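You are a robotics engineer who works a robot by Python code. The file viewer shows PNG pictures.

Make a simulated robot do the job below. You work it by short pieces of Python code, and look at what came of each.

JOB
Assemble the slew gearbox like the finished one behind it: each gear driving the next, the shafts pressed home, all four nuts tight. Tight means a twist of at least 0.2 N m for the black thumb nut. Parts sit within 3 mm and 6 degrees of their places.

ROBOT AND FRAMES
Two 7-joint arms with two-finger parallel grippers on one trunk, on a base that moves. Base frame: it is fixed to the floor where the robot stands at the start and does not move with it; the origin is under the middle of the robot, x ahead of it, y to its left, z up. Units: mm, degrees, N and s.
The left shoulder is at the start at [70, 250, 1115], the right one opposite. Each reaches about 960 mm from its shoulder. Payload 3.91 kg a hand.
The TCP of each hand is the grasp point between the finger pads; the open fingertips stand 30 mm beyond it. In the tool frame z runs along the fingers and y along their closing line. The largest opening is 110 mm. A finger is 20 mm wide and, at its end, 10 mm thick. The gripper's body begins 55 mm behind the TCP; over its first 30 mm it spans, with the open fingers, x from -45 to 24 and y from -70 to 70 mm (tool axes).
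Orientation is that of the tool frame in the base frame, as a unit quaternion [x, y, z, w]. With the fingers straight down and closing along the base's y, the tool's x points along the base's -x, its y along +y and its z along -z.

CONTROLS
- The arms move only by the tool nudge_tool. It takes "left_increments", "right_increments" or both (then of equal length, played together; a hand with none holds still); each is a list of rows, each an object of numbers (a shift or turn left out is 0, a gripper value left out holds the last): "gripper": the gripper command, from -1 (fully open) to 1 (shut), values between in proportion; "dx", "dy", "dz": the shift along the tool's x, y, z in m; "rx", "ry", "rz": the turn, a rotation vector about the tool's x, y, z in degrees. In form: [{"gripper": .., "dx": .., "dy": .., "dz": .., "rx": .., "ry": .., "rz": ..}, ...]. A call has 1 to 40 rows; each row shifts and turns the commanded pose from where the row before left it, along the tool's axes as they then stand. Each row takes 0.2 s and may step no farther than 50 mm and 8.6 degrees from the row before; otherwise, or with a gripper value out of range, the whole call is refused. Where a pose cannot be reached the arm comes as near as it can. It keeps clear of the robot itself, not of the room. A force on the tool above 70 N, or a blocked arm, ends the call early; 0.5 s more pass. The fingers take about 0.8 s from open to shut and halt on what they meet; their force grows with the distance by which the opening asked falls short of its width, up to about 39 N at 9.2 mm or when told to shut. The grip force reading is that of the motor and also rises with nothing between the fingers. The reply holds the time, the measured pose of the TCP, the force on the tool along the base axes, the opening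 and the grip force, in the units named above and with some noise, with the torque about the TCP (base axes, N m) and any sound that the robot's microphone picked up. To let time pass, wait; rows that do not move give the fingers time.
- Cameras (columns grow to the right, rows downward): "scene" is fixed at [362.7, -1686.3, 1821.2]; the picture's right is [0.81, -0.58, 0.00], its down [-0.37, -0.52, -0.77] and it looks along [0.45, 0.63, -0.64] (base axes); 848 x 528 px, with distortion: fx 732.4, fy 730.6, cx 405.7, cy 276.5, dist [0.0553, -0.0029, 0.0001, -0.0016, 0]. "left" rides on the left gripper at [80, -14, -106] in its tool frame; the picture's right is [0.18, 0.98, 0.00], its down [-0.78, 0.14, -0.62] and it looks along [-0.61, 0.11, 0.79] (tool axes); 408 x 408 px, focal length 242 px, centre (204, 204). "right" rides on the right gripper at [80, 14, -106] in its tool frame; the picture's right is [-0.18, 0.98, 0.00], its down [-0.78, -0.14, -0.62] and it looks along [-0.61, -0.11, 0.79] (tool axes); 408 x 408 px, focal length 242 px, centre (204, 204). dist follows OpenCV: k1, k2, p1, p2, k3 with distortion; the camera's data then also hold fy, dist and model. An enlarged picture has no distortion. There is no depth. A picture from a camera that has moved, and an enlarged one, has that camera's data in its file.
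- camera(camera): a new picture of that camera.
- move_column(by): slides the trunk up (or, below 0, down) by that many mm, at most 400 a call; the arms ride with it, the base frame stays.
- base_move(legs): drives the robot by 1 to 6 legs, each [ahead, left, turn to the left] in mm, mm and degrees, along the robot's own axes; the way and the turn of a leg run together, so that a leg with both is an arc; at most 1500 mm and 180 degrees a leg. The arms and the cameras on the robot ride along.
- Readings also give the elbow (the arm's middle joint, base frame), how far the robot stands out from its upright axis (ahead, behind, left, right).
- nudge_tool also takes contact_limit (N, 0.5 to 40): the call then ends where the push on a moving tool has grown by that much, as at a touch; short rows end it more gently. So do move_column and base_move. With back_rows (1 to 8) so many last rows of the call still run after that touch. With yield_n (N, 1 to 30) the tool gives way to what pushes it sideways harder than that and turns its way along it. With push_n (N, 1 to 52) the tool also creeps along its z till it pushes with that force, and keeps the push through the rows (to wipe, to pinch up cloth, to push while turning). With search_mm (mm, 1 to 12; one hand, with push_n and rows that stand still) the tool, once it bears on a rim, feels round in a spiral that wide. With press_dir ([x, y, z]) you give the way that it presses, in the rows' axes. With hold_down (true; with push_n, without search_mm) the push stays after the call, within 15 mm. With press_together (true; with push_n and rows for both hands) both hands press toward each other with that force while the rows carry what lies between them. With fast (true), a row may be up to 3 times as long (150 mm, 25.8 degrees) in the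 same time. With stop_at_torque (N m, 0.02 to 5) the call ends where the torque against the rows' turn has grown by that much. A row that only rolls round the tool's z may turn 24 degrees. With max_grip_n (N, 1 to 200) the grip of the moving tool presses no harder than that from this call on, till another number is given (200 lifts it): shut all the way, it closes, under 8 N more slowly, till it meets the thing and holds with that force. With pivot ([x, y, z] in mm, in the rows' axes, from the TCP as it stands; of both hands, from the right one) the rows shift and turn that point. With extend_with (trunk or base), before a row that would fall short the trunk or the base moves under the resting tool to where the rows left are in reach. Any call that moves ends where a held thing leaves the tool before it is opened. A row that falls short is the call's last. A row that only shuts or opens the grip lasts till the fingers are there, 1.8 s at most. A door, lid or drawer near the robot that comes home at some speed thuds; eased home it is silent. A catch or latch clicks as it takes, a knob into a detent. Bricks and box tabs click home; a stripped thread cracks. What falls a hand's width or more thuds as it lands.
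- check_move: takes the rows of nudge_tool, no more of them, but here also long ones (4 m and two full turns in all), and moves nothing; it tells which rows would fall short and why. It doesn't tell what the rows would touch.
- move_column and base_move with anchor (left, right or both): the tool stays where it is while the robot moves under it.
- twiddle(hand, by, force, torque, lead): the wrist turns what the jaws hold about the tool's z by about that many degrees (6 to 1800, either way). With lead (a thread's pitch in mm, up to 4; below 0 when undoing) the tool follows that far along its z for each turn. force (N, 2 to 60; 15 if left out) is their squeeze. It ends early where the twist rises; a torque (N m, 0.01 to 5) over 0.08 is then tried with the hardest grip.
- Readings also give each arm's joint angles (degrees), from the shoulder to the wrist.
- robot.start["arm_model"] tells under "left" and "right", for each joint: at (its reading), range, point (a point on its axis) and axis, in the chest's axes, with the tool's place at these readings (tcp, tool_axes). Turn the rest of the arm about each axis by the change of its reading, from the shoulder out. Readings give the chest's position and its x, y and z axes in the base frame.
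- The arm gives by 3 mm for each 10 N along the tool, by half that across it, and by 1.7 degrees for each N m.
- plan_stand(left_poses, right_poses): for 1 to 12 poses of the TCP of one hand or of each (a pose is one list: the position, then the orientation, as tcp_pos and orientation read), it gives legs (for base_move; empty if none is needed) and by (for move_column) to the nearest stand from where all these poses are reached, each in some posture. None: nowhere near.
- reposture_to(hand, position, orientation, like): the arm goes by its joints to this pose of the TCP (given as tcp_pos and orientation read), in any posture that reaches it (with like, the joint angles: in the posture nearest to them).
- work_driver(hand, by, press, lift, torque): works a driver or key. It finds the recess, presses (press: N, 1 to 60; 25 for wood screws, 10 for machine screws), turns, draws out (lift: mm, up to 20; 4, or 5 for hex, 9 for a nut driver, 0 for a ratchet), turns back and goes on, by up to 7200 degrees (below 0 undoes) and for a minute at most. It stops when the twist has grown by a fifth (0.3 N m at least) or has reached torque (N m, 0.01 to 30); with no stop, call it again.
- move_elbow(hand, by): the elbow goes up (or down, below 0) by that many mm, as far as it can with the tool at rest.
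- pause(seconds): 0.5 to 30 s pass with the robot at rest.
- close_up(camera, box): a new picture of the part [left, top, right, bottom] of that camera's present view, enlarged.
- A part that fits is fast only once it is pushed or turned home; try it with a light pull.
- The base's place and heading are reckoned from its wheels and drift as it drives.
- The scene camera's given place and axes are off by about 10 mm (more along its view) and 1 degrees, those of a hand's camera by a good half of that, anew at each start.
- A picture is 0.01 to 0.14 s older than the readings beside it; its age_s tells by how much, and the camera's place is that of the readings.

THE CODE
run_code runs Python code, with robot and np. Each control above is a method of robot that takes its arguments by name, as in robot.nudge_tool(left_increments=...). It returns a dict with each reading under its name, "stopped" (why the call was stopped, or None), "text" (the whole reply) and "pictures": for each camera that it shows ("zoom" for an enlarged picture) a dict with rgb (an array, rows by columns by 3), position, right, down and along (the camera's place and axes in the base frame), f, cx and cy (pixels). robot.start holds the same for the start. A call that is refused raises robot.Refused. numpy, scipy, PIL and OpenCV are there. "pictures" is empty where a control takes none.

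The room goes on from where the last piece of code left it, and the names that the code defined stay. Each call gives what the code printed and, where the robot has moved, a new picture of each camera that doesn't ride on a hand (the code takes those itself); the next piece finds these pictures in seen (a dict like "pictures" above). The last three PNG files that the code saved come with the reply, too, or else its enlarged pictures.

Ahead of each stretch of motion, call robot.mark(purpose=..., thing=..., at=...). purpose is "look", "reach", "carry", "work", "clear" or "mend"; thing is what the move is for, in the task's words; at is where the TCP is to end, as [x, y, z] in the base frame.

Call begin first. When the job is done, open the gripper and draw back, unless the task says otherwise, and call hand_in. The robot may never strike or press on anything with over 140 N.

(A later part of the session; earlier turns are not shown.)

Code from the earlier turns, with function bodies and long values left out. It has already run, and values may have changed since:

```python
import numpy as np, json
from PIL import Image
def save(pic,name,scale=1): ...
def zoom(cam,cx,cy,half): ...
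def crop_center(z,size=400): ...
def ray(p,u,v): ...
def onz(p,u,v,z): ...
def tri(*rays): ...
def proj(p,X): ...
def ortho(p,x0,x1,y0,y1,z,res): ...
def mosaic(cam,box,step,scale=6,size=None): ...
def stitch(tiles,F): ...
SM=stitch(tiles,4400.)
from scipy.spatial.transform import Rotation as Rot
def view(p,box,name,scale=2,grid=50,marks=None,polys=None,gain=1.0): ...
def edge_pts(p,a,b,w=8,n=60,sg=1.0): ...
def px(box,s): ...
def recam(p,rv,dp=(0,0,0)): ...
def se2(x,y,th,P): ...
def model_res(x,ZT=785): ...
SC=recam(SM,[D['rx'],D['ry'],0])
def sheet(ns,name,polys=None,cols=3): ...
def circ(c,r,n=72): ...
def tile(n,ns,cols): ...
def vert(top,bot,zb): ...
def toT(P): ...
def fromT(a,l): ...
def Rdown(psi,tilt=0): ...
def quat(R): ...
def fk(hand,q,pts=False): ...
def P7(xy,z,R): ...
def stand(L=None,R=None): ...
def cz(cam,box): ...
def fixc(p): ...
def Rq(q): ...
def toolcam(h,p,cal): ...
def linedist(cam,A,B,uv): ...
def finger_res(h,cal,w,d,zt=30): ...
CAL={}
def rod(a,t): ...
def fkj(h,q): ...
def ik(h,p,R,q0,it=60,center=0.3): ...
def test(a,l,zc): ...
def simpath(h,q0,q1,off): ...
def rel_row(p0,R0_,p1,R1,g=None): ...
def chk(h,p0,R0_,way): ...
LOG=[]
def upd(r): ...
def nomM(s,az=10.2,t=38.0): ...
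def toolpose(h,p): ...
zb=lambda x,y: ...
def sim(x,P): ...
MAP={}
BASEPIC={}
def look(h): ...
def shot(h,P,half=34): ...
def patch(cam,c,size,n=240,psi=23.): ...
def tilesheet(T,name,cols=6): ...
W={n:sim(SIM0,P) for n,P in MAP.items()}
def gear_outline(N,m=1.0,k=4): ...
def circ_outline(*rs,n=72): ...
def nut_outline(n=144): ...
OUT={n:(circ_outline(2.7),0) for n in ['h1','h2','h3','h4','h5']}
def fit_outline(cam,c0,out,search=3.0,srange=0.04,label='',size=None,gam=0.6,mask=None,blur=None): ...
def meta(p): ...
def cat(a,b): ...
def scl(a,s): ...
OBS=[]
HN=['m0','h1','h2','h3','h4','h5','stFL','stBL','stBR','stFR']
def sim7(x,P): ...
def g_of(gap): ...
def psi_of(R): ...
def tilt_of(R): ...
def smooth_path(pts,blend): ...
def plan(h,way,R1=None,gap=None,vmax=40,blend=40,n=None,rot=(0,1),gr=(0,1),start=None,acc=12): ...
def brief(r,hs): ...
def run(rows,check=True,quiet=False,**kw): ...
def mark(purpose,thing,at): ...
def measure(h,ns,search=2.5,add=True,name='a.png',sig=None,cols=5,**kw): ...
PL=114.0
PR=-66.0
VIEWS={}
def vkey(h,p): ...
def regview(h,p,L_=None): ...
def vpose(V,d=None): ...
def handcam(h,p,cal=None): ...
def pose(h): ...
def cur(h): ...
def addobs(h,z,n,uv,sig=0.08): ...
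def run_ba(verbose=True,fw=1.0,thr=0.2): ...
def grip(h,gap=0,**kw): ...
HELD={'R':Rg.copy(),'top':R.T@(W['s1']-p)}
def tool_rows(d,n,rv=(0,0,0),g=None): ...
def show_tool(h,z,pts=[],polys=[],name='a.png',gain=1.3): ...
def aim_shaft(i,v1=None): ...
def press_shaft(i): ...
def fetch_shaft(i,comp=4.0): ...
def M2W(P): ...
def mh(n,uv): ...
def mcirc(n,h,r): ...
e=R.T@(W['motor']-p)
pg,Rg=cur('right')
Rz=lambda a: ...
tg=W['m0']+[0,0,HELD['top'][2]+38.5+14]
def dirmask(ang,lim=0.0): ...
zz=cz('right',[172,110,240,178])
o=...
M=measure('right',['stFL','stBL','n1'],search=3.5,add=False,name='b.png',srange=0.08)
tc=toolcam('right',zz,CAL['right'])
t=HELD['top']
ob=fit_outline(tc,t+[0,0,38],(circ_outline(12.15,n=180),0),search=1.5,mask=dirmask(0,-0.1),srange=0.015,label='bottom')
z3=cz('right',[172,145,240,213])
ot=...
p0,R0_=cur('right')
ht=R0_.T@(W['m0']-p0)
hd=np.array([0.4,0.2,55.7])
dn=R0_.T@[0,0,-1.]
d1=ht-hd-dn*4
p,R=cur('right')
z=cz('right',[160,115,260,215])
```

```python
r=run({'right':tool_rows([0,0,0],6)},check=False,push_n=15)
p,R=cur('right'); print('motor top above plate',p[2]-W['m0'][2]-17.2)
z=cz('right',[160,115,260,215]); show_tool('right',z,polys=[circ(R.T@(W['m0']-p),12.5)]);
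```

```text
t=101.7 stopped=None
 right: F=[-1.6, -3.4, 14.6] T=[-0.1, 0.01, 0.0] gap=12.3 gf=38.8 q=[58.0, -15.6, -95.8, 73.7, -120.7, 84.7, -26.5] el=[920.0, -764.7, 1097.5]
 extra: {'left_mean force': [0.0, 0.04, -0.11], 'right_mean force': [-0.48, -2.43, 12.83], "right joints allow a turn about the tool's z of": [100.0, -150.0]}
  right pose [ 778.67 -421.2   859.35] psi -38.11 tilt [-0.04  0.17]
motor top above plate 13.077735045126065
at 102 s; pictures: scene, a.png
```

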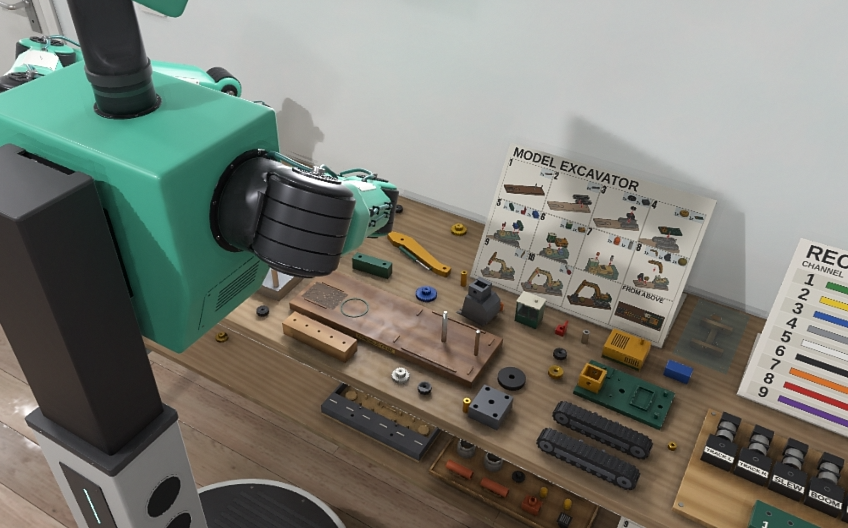

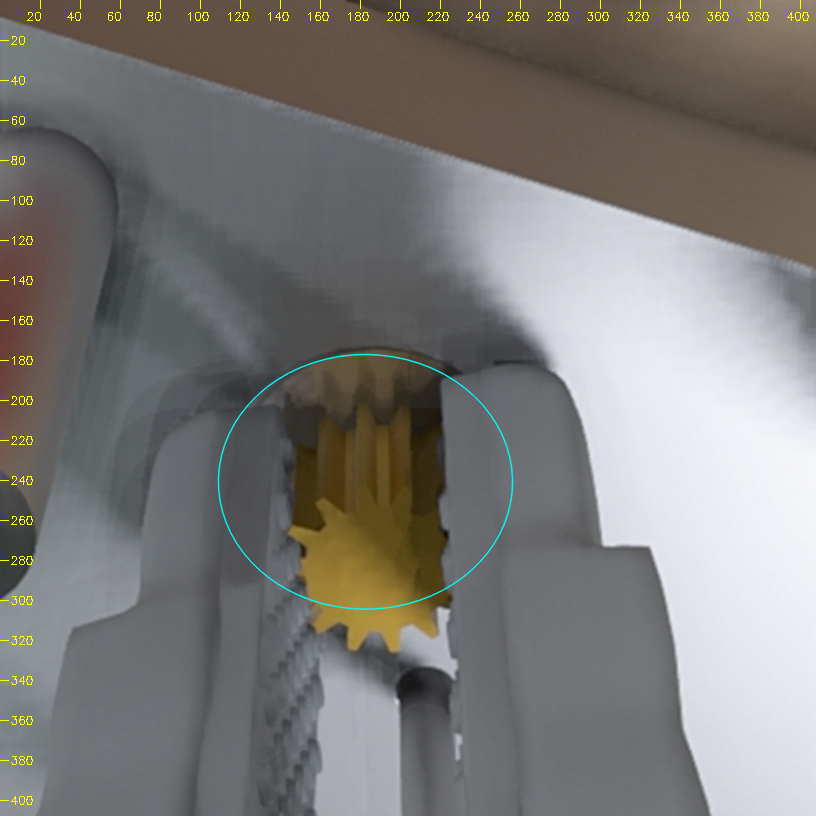

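```python
mark('clear','motor with its pinion',W['m0']+[0,0,120])
r=grip('right',25)
M=measure('right',['stFL','stBL'],search=3,name='b.png',srange=0.08,sig=0.08)
z=cz('right',[165,130,245,210]); p,R=cur('right')
o=fit_outline(handcam('right',z),W['m0'],(circ_outline(12.5,n=180),0),search=2,mask=dirmask(142,0.3),srange=0.002,label='m0'); addobs('right',z,'m0',o['uv'],0.12)
run_ba(False); p,R=cur('right')
ot=fit_outline(handcam('right',z),W['m0']+[0,0,14],(scl(gear_outline(14),1.01),14),search=2,label='top'); print(ot['c']-W['m0'],R.T@(ot['c']-W['m0']-[0,0,14]),ot['phase'])
show_tool('right',z,polys=[circ(R.T@(W['m0']-p),12.5),circ(R.T@(W['m0']+[0,0,14]-p),8.1)]); tilesheet([o['vis'],ot['vis']],'c.png',2)
```

```text
t=103.5 stopped=None
 right: F=[-1.1, 0.0, 0.1] T=[0.0, -0.01, 0.01] gap=25.0 gf=0.1 q=[58.1, -15.5, -95.9, 74.1, -120.6, 84.8, -26.3] el=[917.9, -766.4, 1096.6]
 extra: {'left_mean force': [-0.06, -0.11, 0.01], 'right_mean force': [-0.25, 0.18, -0.1], "right joints allow a turn about the tool's z of": [110.0, -150.0]}
  right pose [ 778.68 -421.33  859.57] psi -38.13 tilt [-0.12  0.1 ]
[ 0.35  0.19 14.  ] [-0.16  0.36  0.  ] 12.904586975117887
at 104 s; pictures: scene, b.png, a.png, c.png
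```

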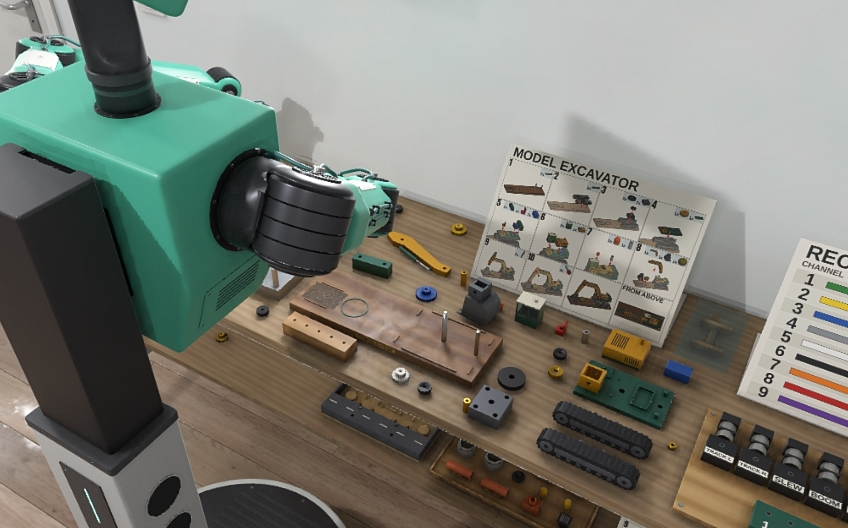

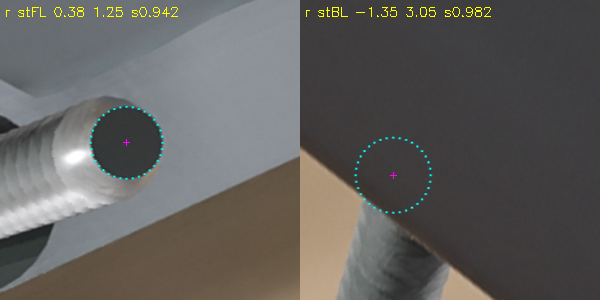

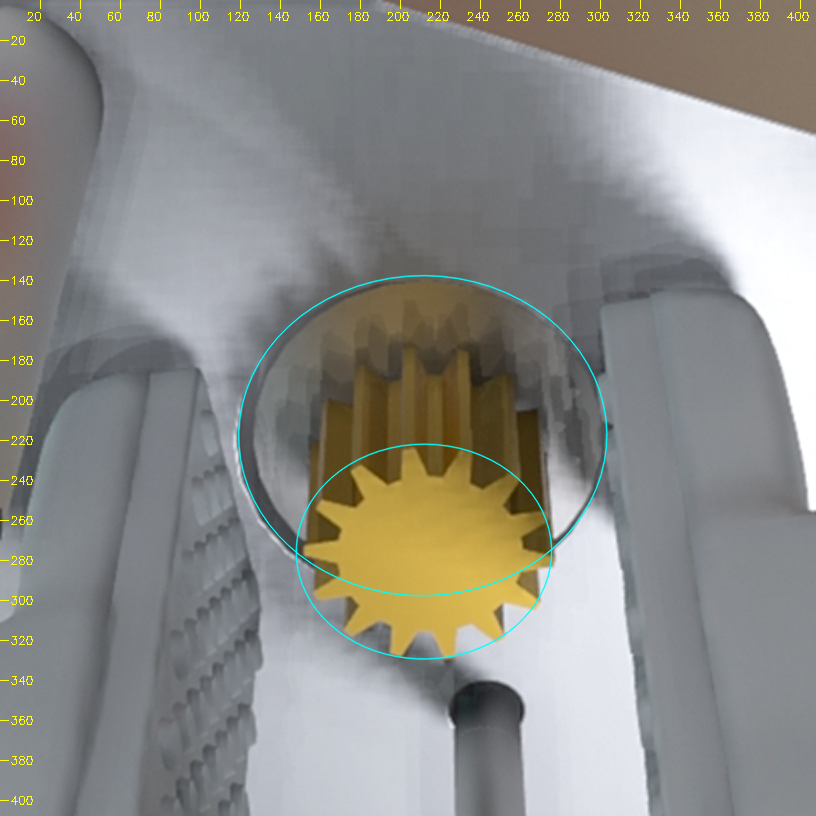

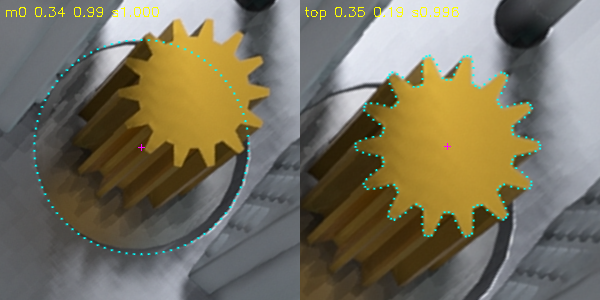

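```python
OBS[:]=[o for o in OBS if not(o['n']=='stBL' and vkey(o['h'],o['p'])==vkey('right',z))]
MOTPH=ot['phase']
for k in range(1,6):
    MAP[f't{k}']=MAP[f'h{k}']+[0,0,56.2/0.9875]; OUT[f't{k}']=(circ_outline(1.45),0); HN.append(f't{k}')
run_ba(False)
for n in ['sp_a','sp_b','sp_c','sp_d']: OUT[n]=(circ_outline(6.05,3.1),0)
def occl(h,uv):
    # gripper body edge in the plain picture
    u,v=uv; e=(219+(u-38)*(257-219)/(382-38)) if h=='left' else (261+(u-55)*(226-261)/(360-55))
    return v>e-3
look('left'); M=measure('left',['sp_a'],add=False,srange=0.06); print(M['sp_a']['c']-W['sp_a'],W['sp_a'],W['t3'])
view(SM,[3600,1750,4200,2200],'b.png',1.5);
```

```text
[-0.28  0.87  0.  ] [ 925.03 -152.63  816.64] [ 816.55 -476.31  885.13]
at 104 s; pictures: a.png, b.png
```

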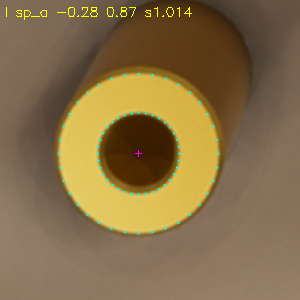

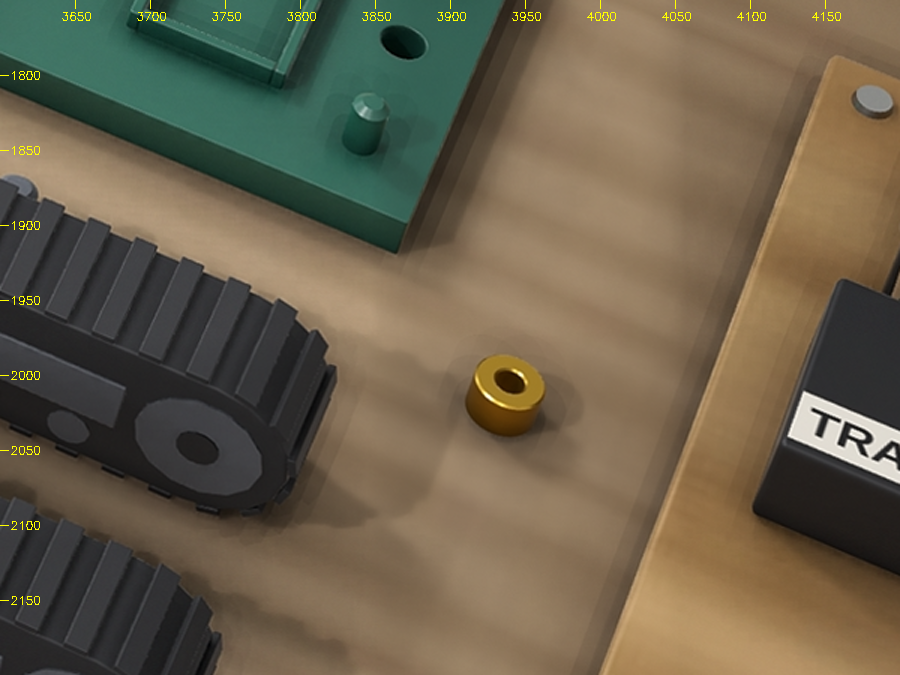

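```python
addobs('left',M['sp_a']['z'],'sp_a',M['sp_a']['uv'],0.08); run_ba(False)
pr_,Rr_=pose('right'); pl_,Rl=pose('left')
mark('reach','spacers',W['sp_d']+[0,0,24])
rr=plan('right',[[pr_[0],pr_[1],975],[W['sp_d'][0],W['sp_d'][1],975],W['sp_d']+[0,0,55]],Rdown(PR),gap=26,blend=[35,70],rot=(0.12,0.9),gr=(0.2,0.8),vmax=48)
rl=plan('left',[W['sp_a']+[0,0,19]],Rdown(143),gap=24,vmax=12,acc=5)
print(len(rl),len(rr))
r=run({'left':[dict(dx=0.)]*(len(rr)-len(rl))+rl,'right':rr})
M=measure('right',['sp_d'],search=4,name='b.png',srange=0.06,add=False); print(M['sp_d']['c']-W['sp_d'])
M2=measure('left',['sp_a'],name='c.png',srange=0.06,add=False); print(M2['sp_a']['c']-W['sp_a'])
Image.fromarray(np.hstack([view(BASEPIC['left'],[0,0,408,408],None,2),view(BASEPIC['right'],[0,0,408,408],None,2)])).save('a.png')
```

```text
7 28
t=110.3 stopped=None
 left: F=[-0.1, -0.4, 0.6] T=[-0.04, -0.01, -0.03] gap=23.8 gf=0.0 q=[66.4, 50.2, -93.8, 70.0, -97.3, 64.3, -38.1] el=[588.2, -178.7, 1189.0]
 right: F=[-0.6, 0.3, -1.0] T=[0.01, 0.03, -0.02] gap=25.0 gf=0.1 q=[52.1, 84.2, -87.2, 75.7, -84.6, 54.9, -101.3] el=[871.8, -1350.6, 1263.6]
 extra: {"left joints allow a turn about the tool's z of": [130.0, -210.0], "right joints allow a turn about the tool's z of": [270.0, -70.0]}
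  left pose [ 924.97 -151.33  836.02] psi 143.03 tilt [-0.12  0.  ]
  right pose [ 1178.68 -1305.44   862.18] psi -65.93 tilt [ 0.21 -0.1 ]
[ 2.01 -0.42  0.  ]
[-1.17  2.12  0.  ]
at 110 s; pictures: scene, b.png, c.png, a.png
```

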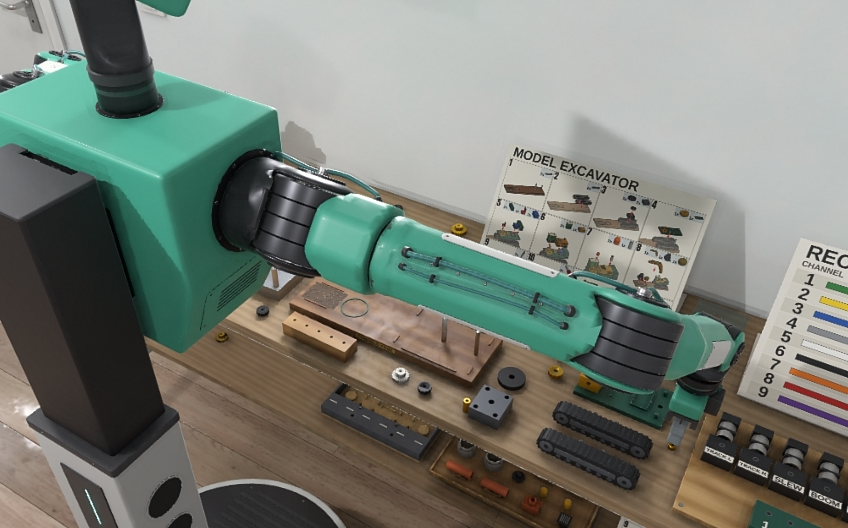

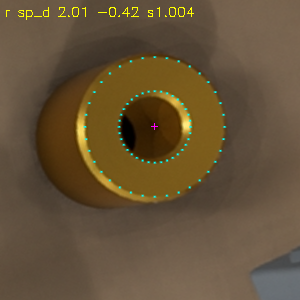

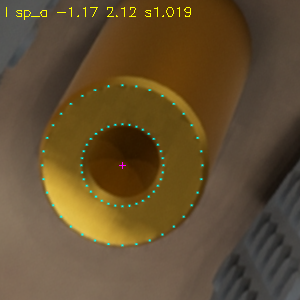

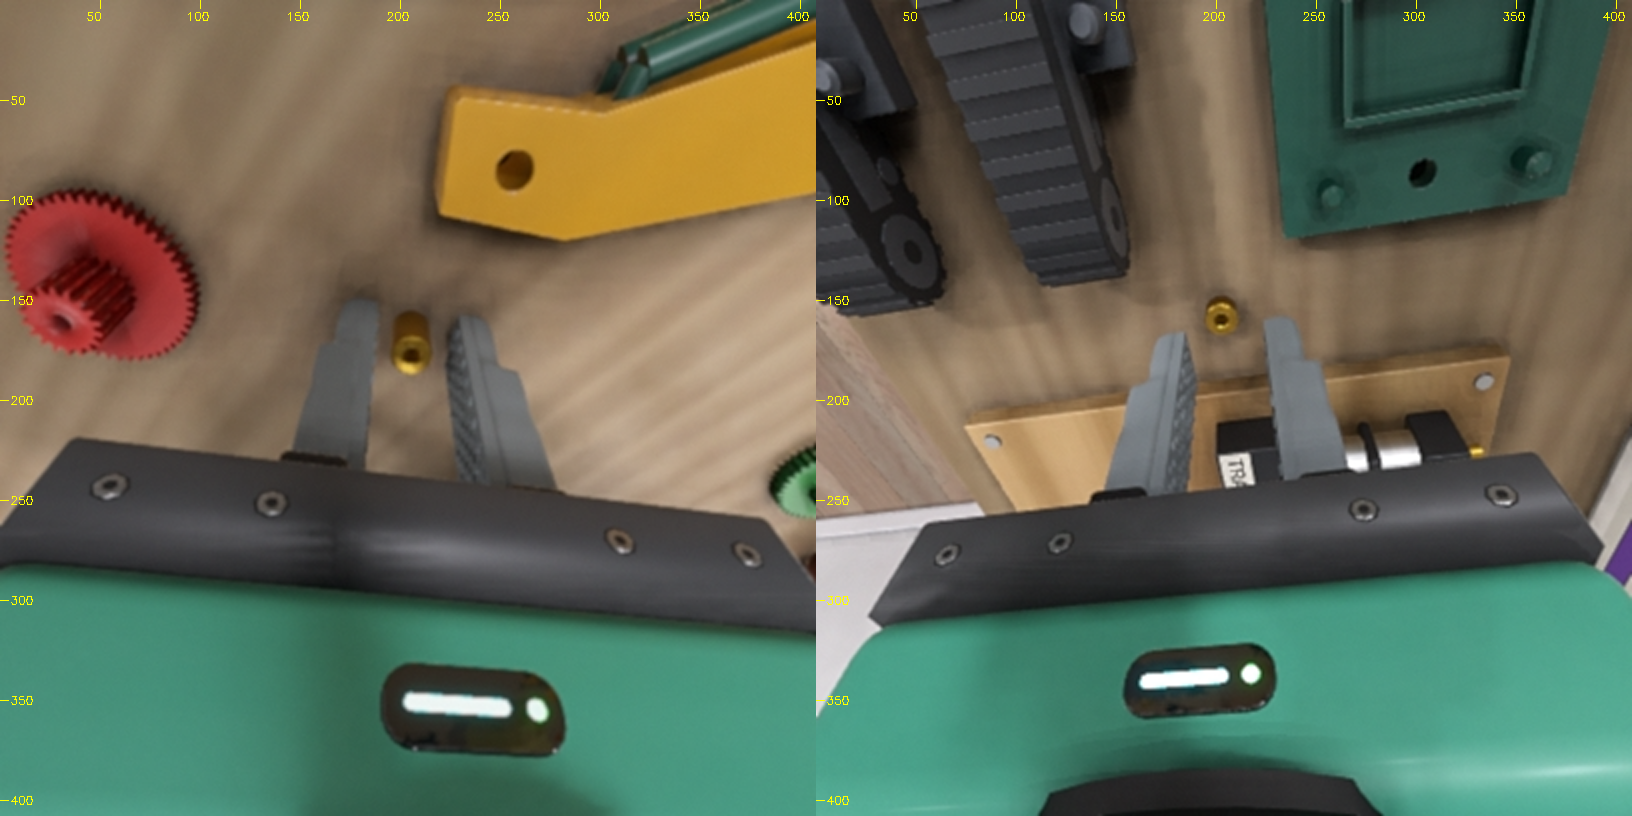

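```python
SPH=dict(sp_d=9,sp_a=18,sp_c=27,sp_b=36)
for n,hh in SPH.items(): MAP[n]=onz(SC,*proj(SC,MAP[n]),785+(hh-0.2)/0.988)
addobs('right',M['sp_d']['z'],'sp_d',M['sp_d']['uv'],0.08); addobs('left',M2['sp_a']['z'],'sp_a',M2['sp_a']['uv'],0.08); run_ba()
for h,n in(('left','sp_a'),('right','sp_d')):
    p,R=cur(h); print(n,W[n],'in tool',R.T@(W[n]-p),tilt_of(R))
```

```text
cost 60.0 n 176
L [-3.5  -1.9  -1.94  0.03  0.22  0.48] [0.25 0.16 0.45 0.07 0.06 0.04]
R [ 6.1  -0.18 -8.76  0.24 -0.06 -0.38] [0.3  0.24 0.48 0.09 0.08 0.06]
wd [ 9.81  0.85 30.  ] sim [-26.19  -5.99  14.74  -0.06  -0.02   0.01  -1.09] table z 799.74 last view d [ 0.45 -1.41 -0.47 -0.01 -0.01  0.  ]

sp_a [ 924.6  -151.78  816.78] in tool [-1.21 -0.29 18.77] [-0.11 -0.01]
sp_d [ 1175.85 -1306.76   809.12] in tool [-0.15 -2.85 52.97] [ 0.19 -0.09]
at 110 s; pictures: none, as the robot has not moved
```

```python
H_={}
p,R=cur('left'); H_['left']=dict(n='sp_a',top=R.T@(W['sp_a']-p))
r=run({'right':plan('right',[W['sp_d']+[0,0,23.2]],Rdown(PR),gap=22,vmax=12,acc=5)})
p,R=cur('right'); H_['right']=dict(n='sp_d',top=R.T@(W['sp_d']-p)); print(H_)
assert H_['right']['top'][2]>21.3 and H_['right']['top'][2]<25.5
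r=run({'left':[dict(gripper=1.0)],'right':[dict(gripper=1.0)]},check=False,max_grip_n=15)
def held_spacer(h,name=None):
    Hh=H_[h]; z=cz(h,[172,140,240,208]); tc=toolcam(h,z,CAL[h]); t=Hh['top'].copy(); t[1]=0
    s=1 if h=='left' else -1
    o=fit_outline(tc,t,OUT['sp_a'],search=2.0,srange=0.04,mask=lambda Q:((np.linalg.norm(Q,axis=1)<4)|(np.abs(Q[:,1]-s*0.6)<4.3))*1.0,label=h)
    Hh['top']=o['c']; hh=SPH[Hh['n']]
    return show_tool(h,z,polys=[circ(o['c'],6.05),circ(o['c'],3.1),circ(o['c']+[0,0,hh-0.5],6.5)],name=name)
for h in H_:
    p,R=cur(h); H_[h]['top'][2]=(H_[h]['top'][2]+(R.T@(W[H_[h]['n']]-p))[2])/2; H_[h]['R']=R
Image.fromarray(np.hstack([held_spacer('left'),held_spacer('right')])).save('a.png'); print({h:H_[h]['top'] for h in H_})
```

```text
t=111.3 stopped=None
 right: F=[-1.1, -0.1, -0.5] T=[0.0, 0.0, 0.0] gap=22.0 gf=0.0 q=[49.6, 81.7, -88.0, 72.5, -83.2, 51.9, -102.7] el=[879.0, -1346.4, 1249.5]
 extra: {"right joints allow a turn about the tool's z of": [270.0, -70.0]}
  right pose [ 1176.17 -1305.97   832.04] psi -65.85 tilt [ 0.07 -0.05]
{'left': {'n': 'sp_a', 'top': array([-1.21, -0.29, 18.77])}, 'right': {'n': 'sp_d', 'top': array([-0.57, -0.64, 22.92])}}
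t=112.5 stopped=None
 left: F=[0.0, 0.1, -0.5] T=[-0.01, -0.03, -0.01] gap=11.6 gf=15.1 q=[66.3, 50.3, -93.7, 69.9, -97.1, 64.3, -38.4] el=[588.2, -178.7, 1189.0]
 right: F=[-0.1, 0.4, -0.7] T=[0.01, 0.01, 0.0] gap=11.8 gf=14.7 q=[49.6, 81.5, -87.9, 72.3, -83.1, 52.2, -102.9] el=[879.0, -1346.4, 1249.5]
 extra: {'left_mean force': [-0.06, -0.11, -0.25], 'right_mean force': [-0.19, -0.09, 0.17], "left joints allow a turn about the tool's z of": [130.0, -210.0], "right joints allow a turn about the tool's z of": [270.0, -70.0]}
  left pose [ 924.4  -151.37  835.49] psi 143.01 tilt [ 0.01 -0.23]
  right pose [ 1176.2  -1305.88   832.49] psi -65.80 tilt [-0.17 -0.03]
{'left': array([-0.96,  0.21, 18.74]), 'right': array([ 0.47,  0.08, 23.14])}
at 113 s; pictures: scene, a.png
```

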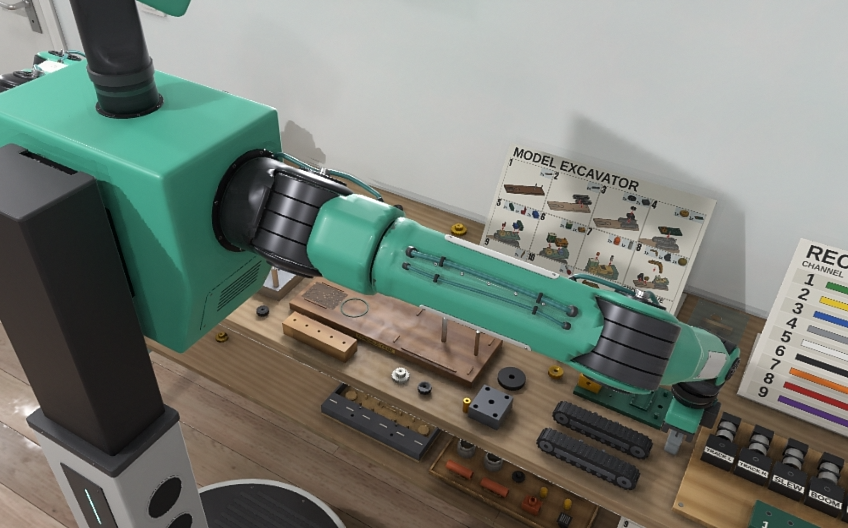

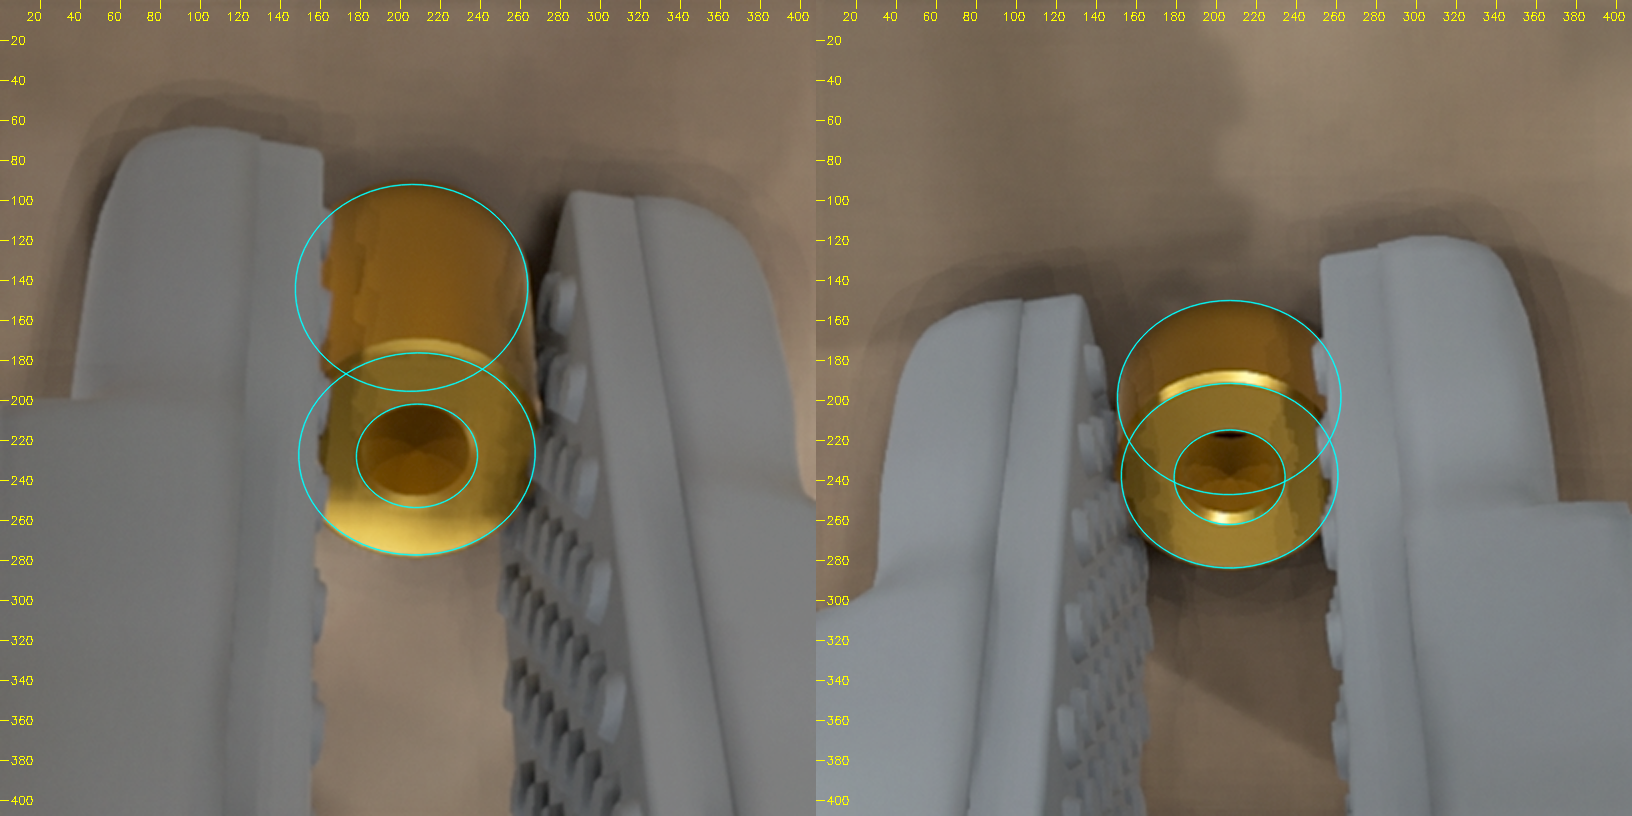

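```python
from scipy.spatial import ConvexHull
def rod_outline(cam,c,prof,Ldown=14,ring=None):
    o=np.array(cam['position']); pts=[]
    for dz,r in prof+[(Ldown,prof[-1][1])]:
        Q=circ(c-[0,0,dz],r,48); k=(c[2]-o[2])/(Q[:,2]-o[2]); pts.append((o+(Q-o)*k[:,None])[:,:2]-c[:2])
    low=pts[-1].mean(0); pts=np.vstack(pts); hv=pts[ConvexHull(pts).vertices]; hv=np.vstack([hv,hv[:1]])
    s=np.r_[0,np.cumsum(np.linalg.norm(np.diff(hv,axis=0),axis=1))]; t=np.arange(0,s[-1],0.2); P=np.c_[np.interp(t,s,hv[:,0]),np.interp(t,s,hv[:,1])]
    d=np.roll(P,-1,0)-np.roll(P,1,0); d/=np.linalg.norm(d,axis=1)[:,None]; N=np.c_[d[:,1],-d[:,0]]
    u=low/np.linalg.norm(low); keep=(P@u)<np.linalg.norm(low)
    out=(P[keep],N[keep])
    return (cat(out,circ_outline(ring,n=30)) if ring else out,0)
NOSE=[(0,1.05),(0.3,1.5),(0.9,2.0),(1.7,2.35),(2.8,2.5)]
def measure(h,ns,search=2.5,add=True,name='a.png',sig=None,cols=5,**kw):
    T=[];Rr={}; zs=[]
    for n in ns:
        z=None; cam0=handcam(h,BASEPIC[h]); out=OUT[n]; k2=dict(kw)
        if n[0]=='t': out=rod_outline(cam0,W[n],NOSE,ring=1.4); k2['srange']=0.01
        rr=np.linalg.norm(out[0][0],axis=1).max()+search+1; uv0=proj(cam0,W[n])
        if uv0.min()<8 or uv0.max()>400 or occl(h,uv0): print('skip',n); continue
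        for zz in zs:
            uv=proj(handcam(h,zz),circ(W[n],rr,12))
            if uv.min()>2 and uv.max()<405: z=zz
        if z is None:
            uv=proj(cam0,circ(W[n],rr,12)); z=shot(h,W[n],int(max(34,np.ptp(uv,axis=0).max()/2+3))); zs.append(z)
        o=fit_outline(handcam(h,z),W[n],out,search=search,label=h[0]+' '+n,**k2); o['z']=z; o['d']=o['c']-W[n]; T.append(o['vis']); Rr[n]=o
        if add: addobs(h,z,n,o['uv'],sig or (0.06 if n[0] in 'hm' else 0.1))
    tilesheet(T,name,min(cols,len(T))); return Rr
def accept(h,M,ns=None,sig=0.1):
    for n,o in M.items():
        if ns is None or n in ns: addobs(h,o['z'],n,o['uv'],sig)
    run_ba(False); print('view d',VIEWS[vkey(h,BASEPIC[h])]['d'])
def over(h,k,Rh,height,gapz):
    # TCP pose that puts the held part's axis over shaft k
    t=H_[h]['top']; return W[f't{k}']+[0,0,gapz+height]-Rh@t
pl_,Rl=pose('left'); pr_,Rr_=pose('right')
Rh=Rdown(PL); tg=over('left',3,Rh,18,22)
mark('carry','18 mm spacer',W['h3']+[0,0,37])
rl=plan('left',[[pl_[0],pl_[1],965],[tg[0],tg[1],965],tg],Rh,blend=[70,18],rot=(0.25,0.9))
wait=np.r_[fromT(560,-1130),960]
rr=plan('right',[[pr_[0],pr_[1],960],wait],Rdown(PR),blend=[70],n=len(rl))
print(len(rl),len(rr))
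r=run({'left':rl,'right':rr})
M=measure('left',['t3','t4','t5','stFR','stBR'],search=2.5,add=False,name='b.png',srange=0.06)
print({n:o['d'] for n,o in M.items()}); view(BASEPIC['left'],[0,0,408,408],'a.png',2);
```

```text
14 19
t=117.3 stopped=None
 left: F=[-0.1, 0.3, -0.7] T=[-0.03, 0.01, 0.0] gap=11.6 gf=14.7 q=[70.7, 48.5, -98.1, 127.0, -114.5, 80.2, -7.1] el=[605.5, -181.0, 1203.5]
 right: F=[0.6, -0.6, -0.3] T=[-0.01, -0.02, 0.04] gap=11.8 gf=14.2 q=[60.3, 51.1, -83.9, 129.3, -115.5, 88.1, -13.5] el=[1002.4, -1192.4, 1169.2]
 extra: {"left joints allow a turn about the tool's z of": [170.0, -200.0], "right joints allow a turn about the tool's z of": [200.0, -160.0]}
  left pose [ 815.88 -478.77  942.08] psi 114.42 tilt [0.15 0.1 ]
  right pose [ 957.05 -822.32  959.17] psi -65.89 tilt [0.07 0.27]
skip stBR
{'t3': array([-0.34, -1.01,  0.  ]), 't4': array([-0.4 , -1.06,  0.  ]), 't5': array([-0.39, -0.78,  0.  ]), 'stFR': array([-0.39, -0.95,  0.  ])}
at 117 s; pictures: scene, b.png, a.png
```

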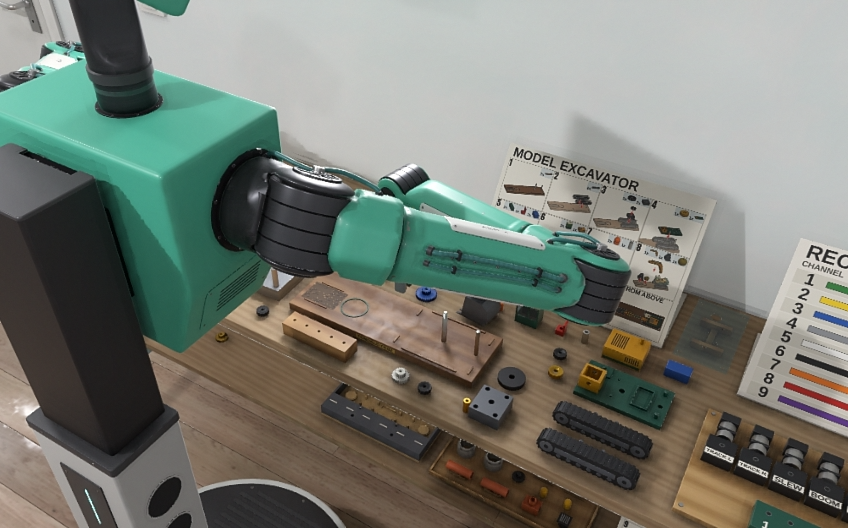

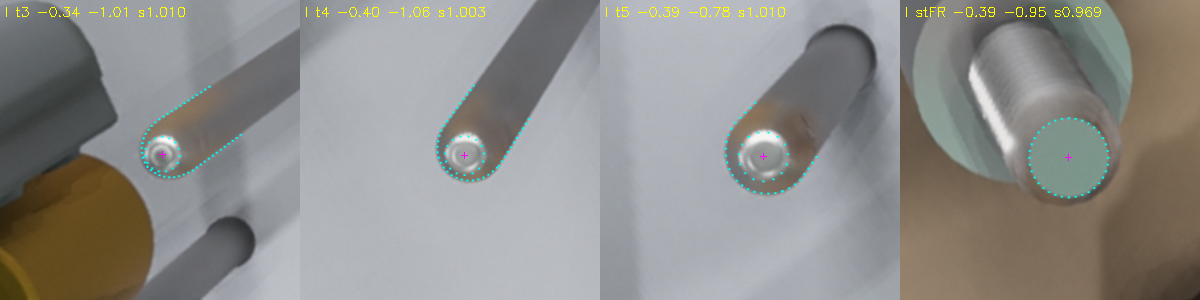

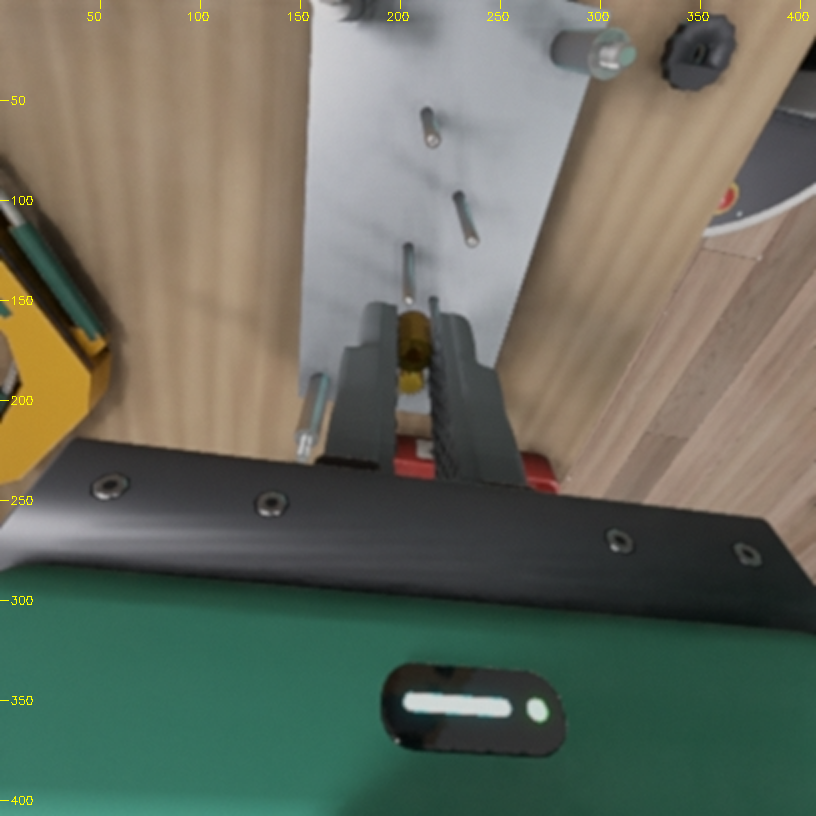

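```python
def slide_on(h,k,height,seat,label,limit=5,extra=2.0,rz=0):
    p0,R0_=cur(h); t=H_[h]['top']; dn=R0_.T@[0,0,-1.]; tt=R0_.T@(W[f't{k}']-p0); bot=t+dn*height
    d1=tt-bot-dn*3; d2=dn*(3+56.2-seat+extra); print('d1',d1)
    n1=max(1,int(np.ceil(np.linalg.norm(d1)/5))); n2=int(np.ceil(np.linalg.norm(d2)/5))
    # finish the sideways part early so the last millimetres are straight
    lat=d1-dn*(d1@dn); rows=[]
    for i in range(n1):
        w=(1/max(1,n1-1) if i<max(1,n1-1) else 0); rows+=tool_rows(dn*(d1@dn)/n1+lat*w,1,rv=(0,0,rz*w))
    r=run({h:rows+tool_rows(d2,n2)},check=False,contact_limit=limit)
    p,R=cur(h); hb=p[2]-t[2]-height-W[f'h{k}'][2]; print('bottom above plate',round(hb,2),'wanted',seat); return hb
accept('left',M)
hb=slide_on('left',3,18,0,'18 mm spacer')
if hb<1.5:
    mark('clear','18 mm spacer',W['h3']+[0,0,130]); r=grip('left',21)
p,R=cur('left'); z=cz('left',[165,130,245,210]); show_tool('left',z,polys=[circ(R.T@(W['h3']+[0,0,18]-p),6.05),circ(R.T@(W['h3']-p),6.5)]);
```

```text
view d [ 0.29  0.76  0.03  0.03 -0.01  0.01]
d1 [-0.44 -1.03 17.18]
t=119.2 stopped=stopped in row 7 (left hand): the force on the tool changed by as much as was asked; the commanded pose now lies on the row's line, as far along as the tool got
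 left: F=[0.1, -0.2, 0.1] T=[0.03, 0.02, -0.02] gap=11.6 gf=15.6 q=[68.7, 48.0, -98.9, 125.0, -116.7, 78.7, -7.8] el=[608.8, -184.6, 1193.9]
 extra: {"left joints allow a turn about the tool's z of": [170.0, -190.0], 'stopped in row 7 (left hand)': "the force on the tool changed by as much as was asked; the commanded pose now lies on the row's line, as far along as the tool got"}
  left pose [ 818.68 -477.44  921.08] psi 114.38 tilt [0.15 0.11]
bottom above plate 55.41 wanted 0
at 119 s; pictures: scene, a.png
```

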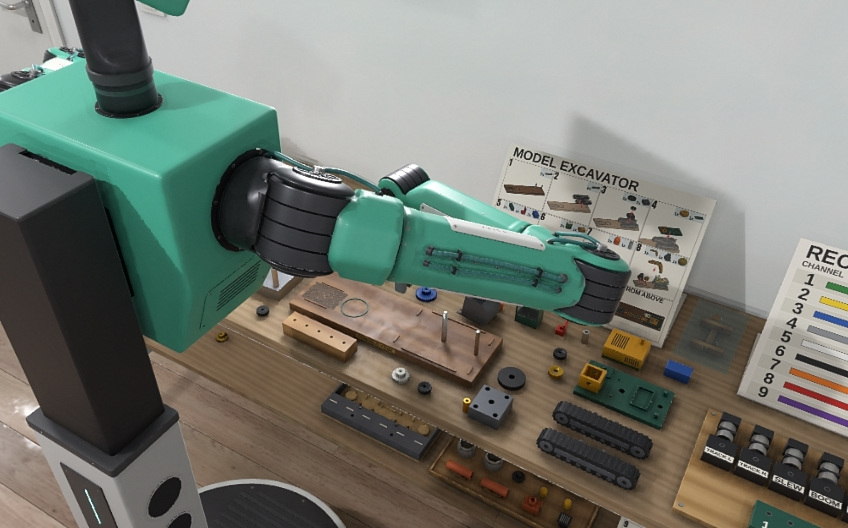

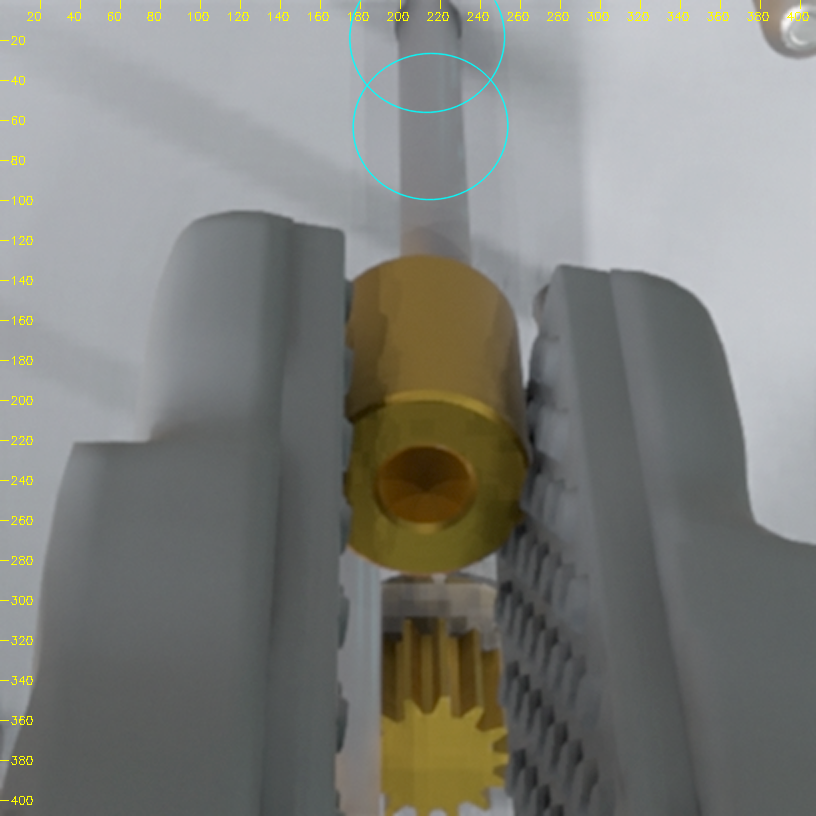

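```python
M=measure('left',['t4','t5','stFR'],search=2.5,add=False,name='b.png',srange=0.06); print({n:o['d'] for n,o in M.items()}); accept('left',M)
old=H_['left']['top'].copy(); held_spacer('left','a.png'); p,R=cur('left'); print('spacer top',old,H_['left']['top'],'shaft top in tool',R.T@(W['t3']-p),tilt_of(R),tilt_of(H_['left']['R']))
print(LOG[-1]['left_tcp_pos'],LOG[-1]['chest position'],LOG[-2]['chest position'])
```

```text
{'t4': array([ 0.37, -0.68,  0.  ]), 't5': array([ 0.53, -0.75,  0.  ]), 'stFR': array([ 0.48, -0.77,  0.  ])}
view d [-0.37  0.6  -0.    0.01  0.01 -0.02]
spacer top [-0.96  0.21 18.74] [-0.92  0.21 18.74] shaft top in tool [-1.13  1.6  35.94] [0.15 0.12] [ 0.01 -0.23]
[818.2, -478.3, 921.5] [514.6, -802.4, 1300.3] [514.8, -802.2, 1300.3]
at 119 s; pictures: b.png, a.png
```

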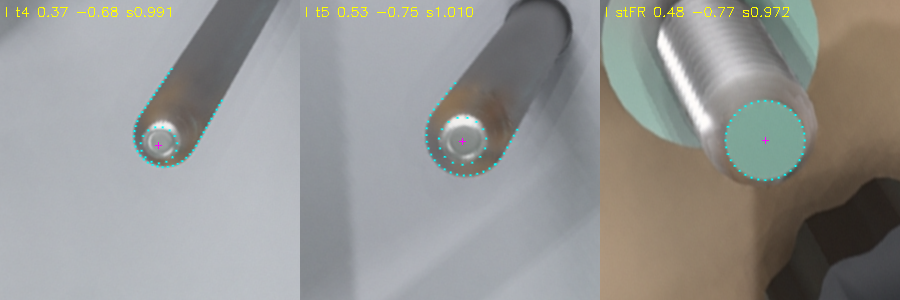

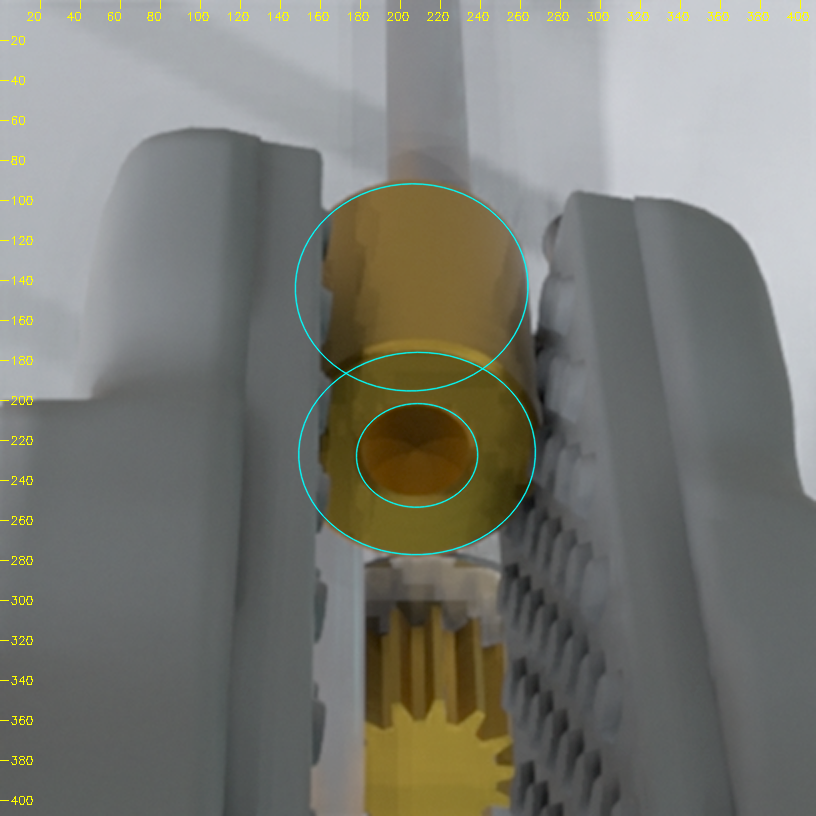

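```python
def slide_rest(h,k,height,seat,limit=7,extra=2.0,rz=0,lift=0):
    p0,R0_=cur(h); t=H_[h]['top']; dn=R0_.T@[0,0,-1.]; tt=R0_.T@(W[f't{k}']-p0); d=tt-(t+dn*height); gz=d@dn; lat=d-dn*gz; print('lat',lat,'gap',round(gz,2))
    d0=max(min(gz-1.5,2.0),-lift); rest=gz-d0+56.2-seat+extra; n2=int(np.ceil(rest/5))
    r=run({h:tool_rows(lat+dn*d0,1,rv=(0,0,rz))+tool_rows(dn*1.5,1)+tool_rows(dn*(rest-1.5),n2)},check=False,contact_limit=limit)
    p,R=cur(h); hb=p[2]-t[2]-height-W[f'h{k}'][2]; print('bottom above plate',round(hb,2),'wanted',seat); return hb
hb=slide_rest('left',3,18,0,lift=0.5)
if hb<1.5:
    mark('clear','18 mm spacer',W['h3']+[0,0,130]); r=grip('left',21)
p,R=cur('left'); z=cz('left',[165,130,245,210]); show_tool('left',z,polys=[circ(R.T@(W['h3']+[0,0,18]-p),6.05),circ(R.T@(W['h3']-p),6.5)]);
```

```text
lat [-0.22  1.33 -0.  ] gap -0.8
t=122.3 stopped=None
 left: F=[0.7, 0.6, 4.4] T=[0.05, 0.01, 0.0] gap=11.6 gf=15.0 q=[63.5, 46.4, -101.1, 120.0, -122.6, 74.4, -8.5] el=[608.4, -190.2, 1169.0]
 extra: {"left joints allow a turn about the tool's z of": [180.0, -230.0]}
  left pose [ 816.5  -476.56  865.37] psi 114.33 tilt [0.22 0.24]
bottom above plate -0.25 wanted 0
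t=123.3 stopped=None
 left: F=[-0.2, -0.2, 0.0] T=[-0.02, -0.03, 0.02] gap=21.3 gf=0.0 q=[63.5, 46.2, -101.1, 120.0, -122.4, 74.5, -8.5] el=[609.0, -191.2, 1167.9]
 extra: {'left_mean force': [-0.32, 0.43, -0.5], 'right_mean force': [0.17, 0.18, -0.07], "left joints allow a turn about the tool's z of": [180.0, -230.0]}
  left pose [ 817.39 -477.95  865.1 ] psi 114.33 tilt [-0.01  0.22]
at 123 s; pictures: scene, a.png
```

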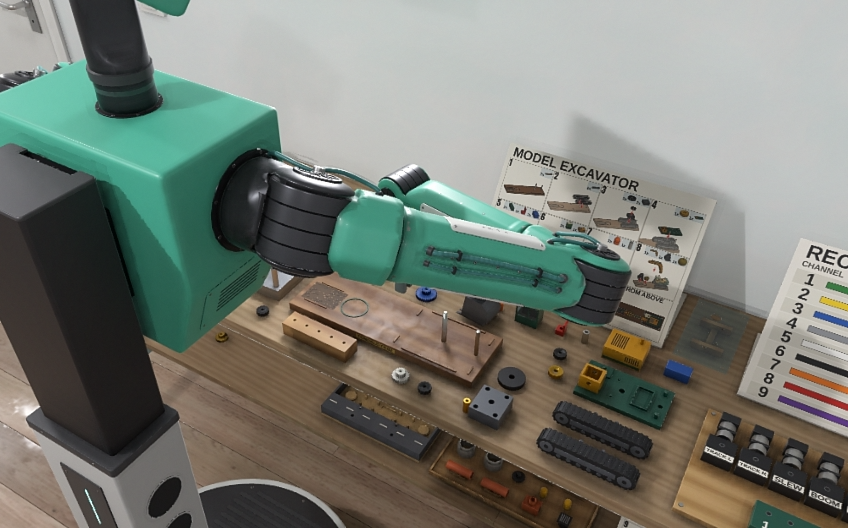

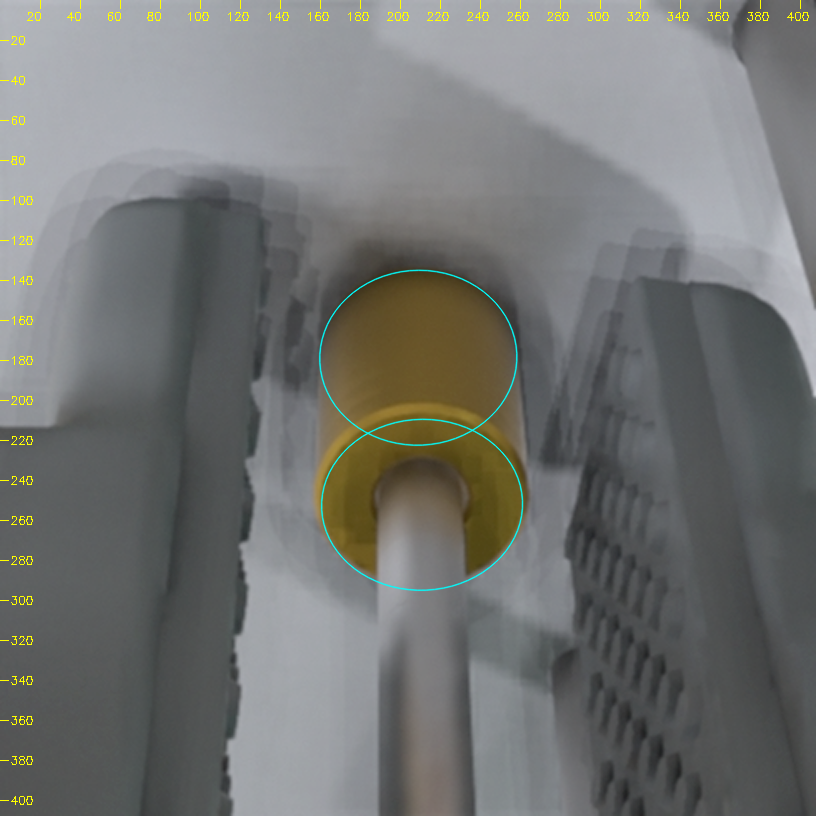

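```python
del H_['left']
pl_,Rl=pose('left'); pr_,Rr_=pose('right')
LW=np.r_[fromT(640,-400),985]
rl=plan('left',[[pl_[0],pl_[1],975],LW],Rdown(PL),blend=[40])
Rh=Rdown(PR); tg=over('right',2,Rh,9,4)
mark('carry','9 mm spacer',W['h2']+[0,0,32])
rr=plan('right',[[tg[0],tg[1],985],tg],Rh,blend=[30],acc=8,vmax=36)
print(len(rl),len(rr))
r=run({'left':rl,'right':[dict(dx=0.)]*5+rr})
M=measure('right',['t1','stFL','stBL','green'],search=2.5,add=False,name='b.png',srange=0.06)
print({n:o['d'] for n,o in M.items()}); view(BASEPIC['right'],[0,0,408,408],'a.png',2);
```

```text
14 17
t=128.8 stopped=None
 left: F=[-0.2, -0.5, 0.5] T=[-0.02, 0.0, 0.02] gap=21.3 gf=0.0 q=[72.2, 82.1, -88.9, 102.1, -96.3, 74.2, -68.2] el=[389.7, -155.3, 1276.6]
 right: F=[0.1, 0.5, 0.0] T=[0.02, 0.0, 0.02] gap=11.8 gf=14.1 q=[59.7, -9.0, -90.2, 87.5, -120.6, 92.8, 4.6] el=[952.5, -796.1, 1101.4]
 extra: {"left joints allow a turn about the tool's z of": [100.0, -240.0], "right joints allow a turn about the tool's z of": [140.0, -180.0]}
  left pose [ 745.82 -118.36  983.77] psi 113.85 tilt [0.09 0.08]
  right pose [ 791.67 -461.81  919.32] psi -65.85 tilt [0.06 0.21]
skip green
{'t1': array([ 0.59, -0.87,  0.  ]), 'stFL': array([ 0.51, -0.64,  0.  ]), 'stBL': array([ 0.3 , -0.61,  0.  ])}
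at 129 s; pictures: scene, b.png, a.png
```

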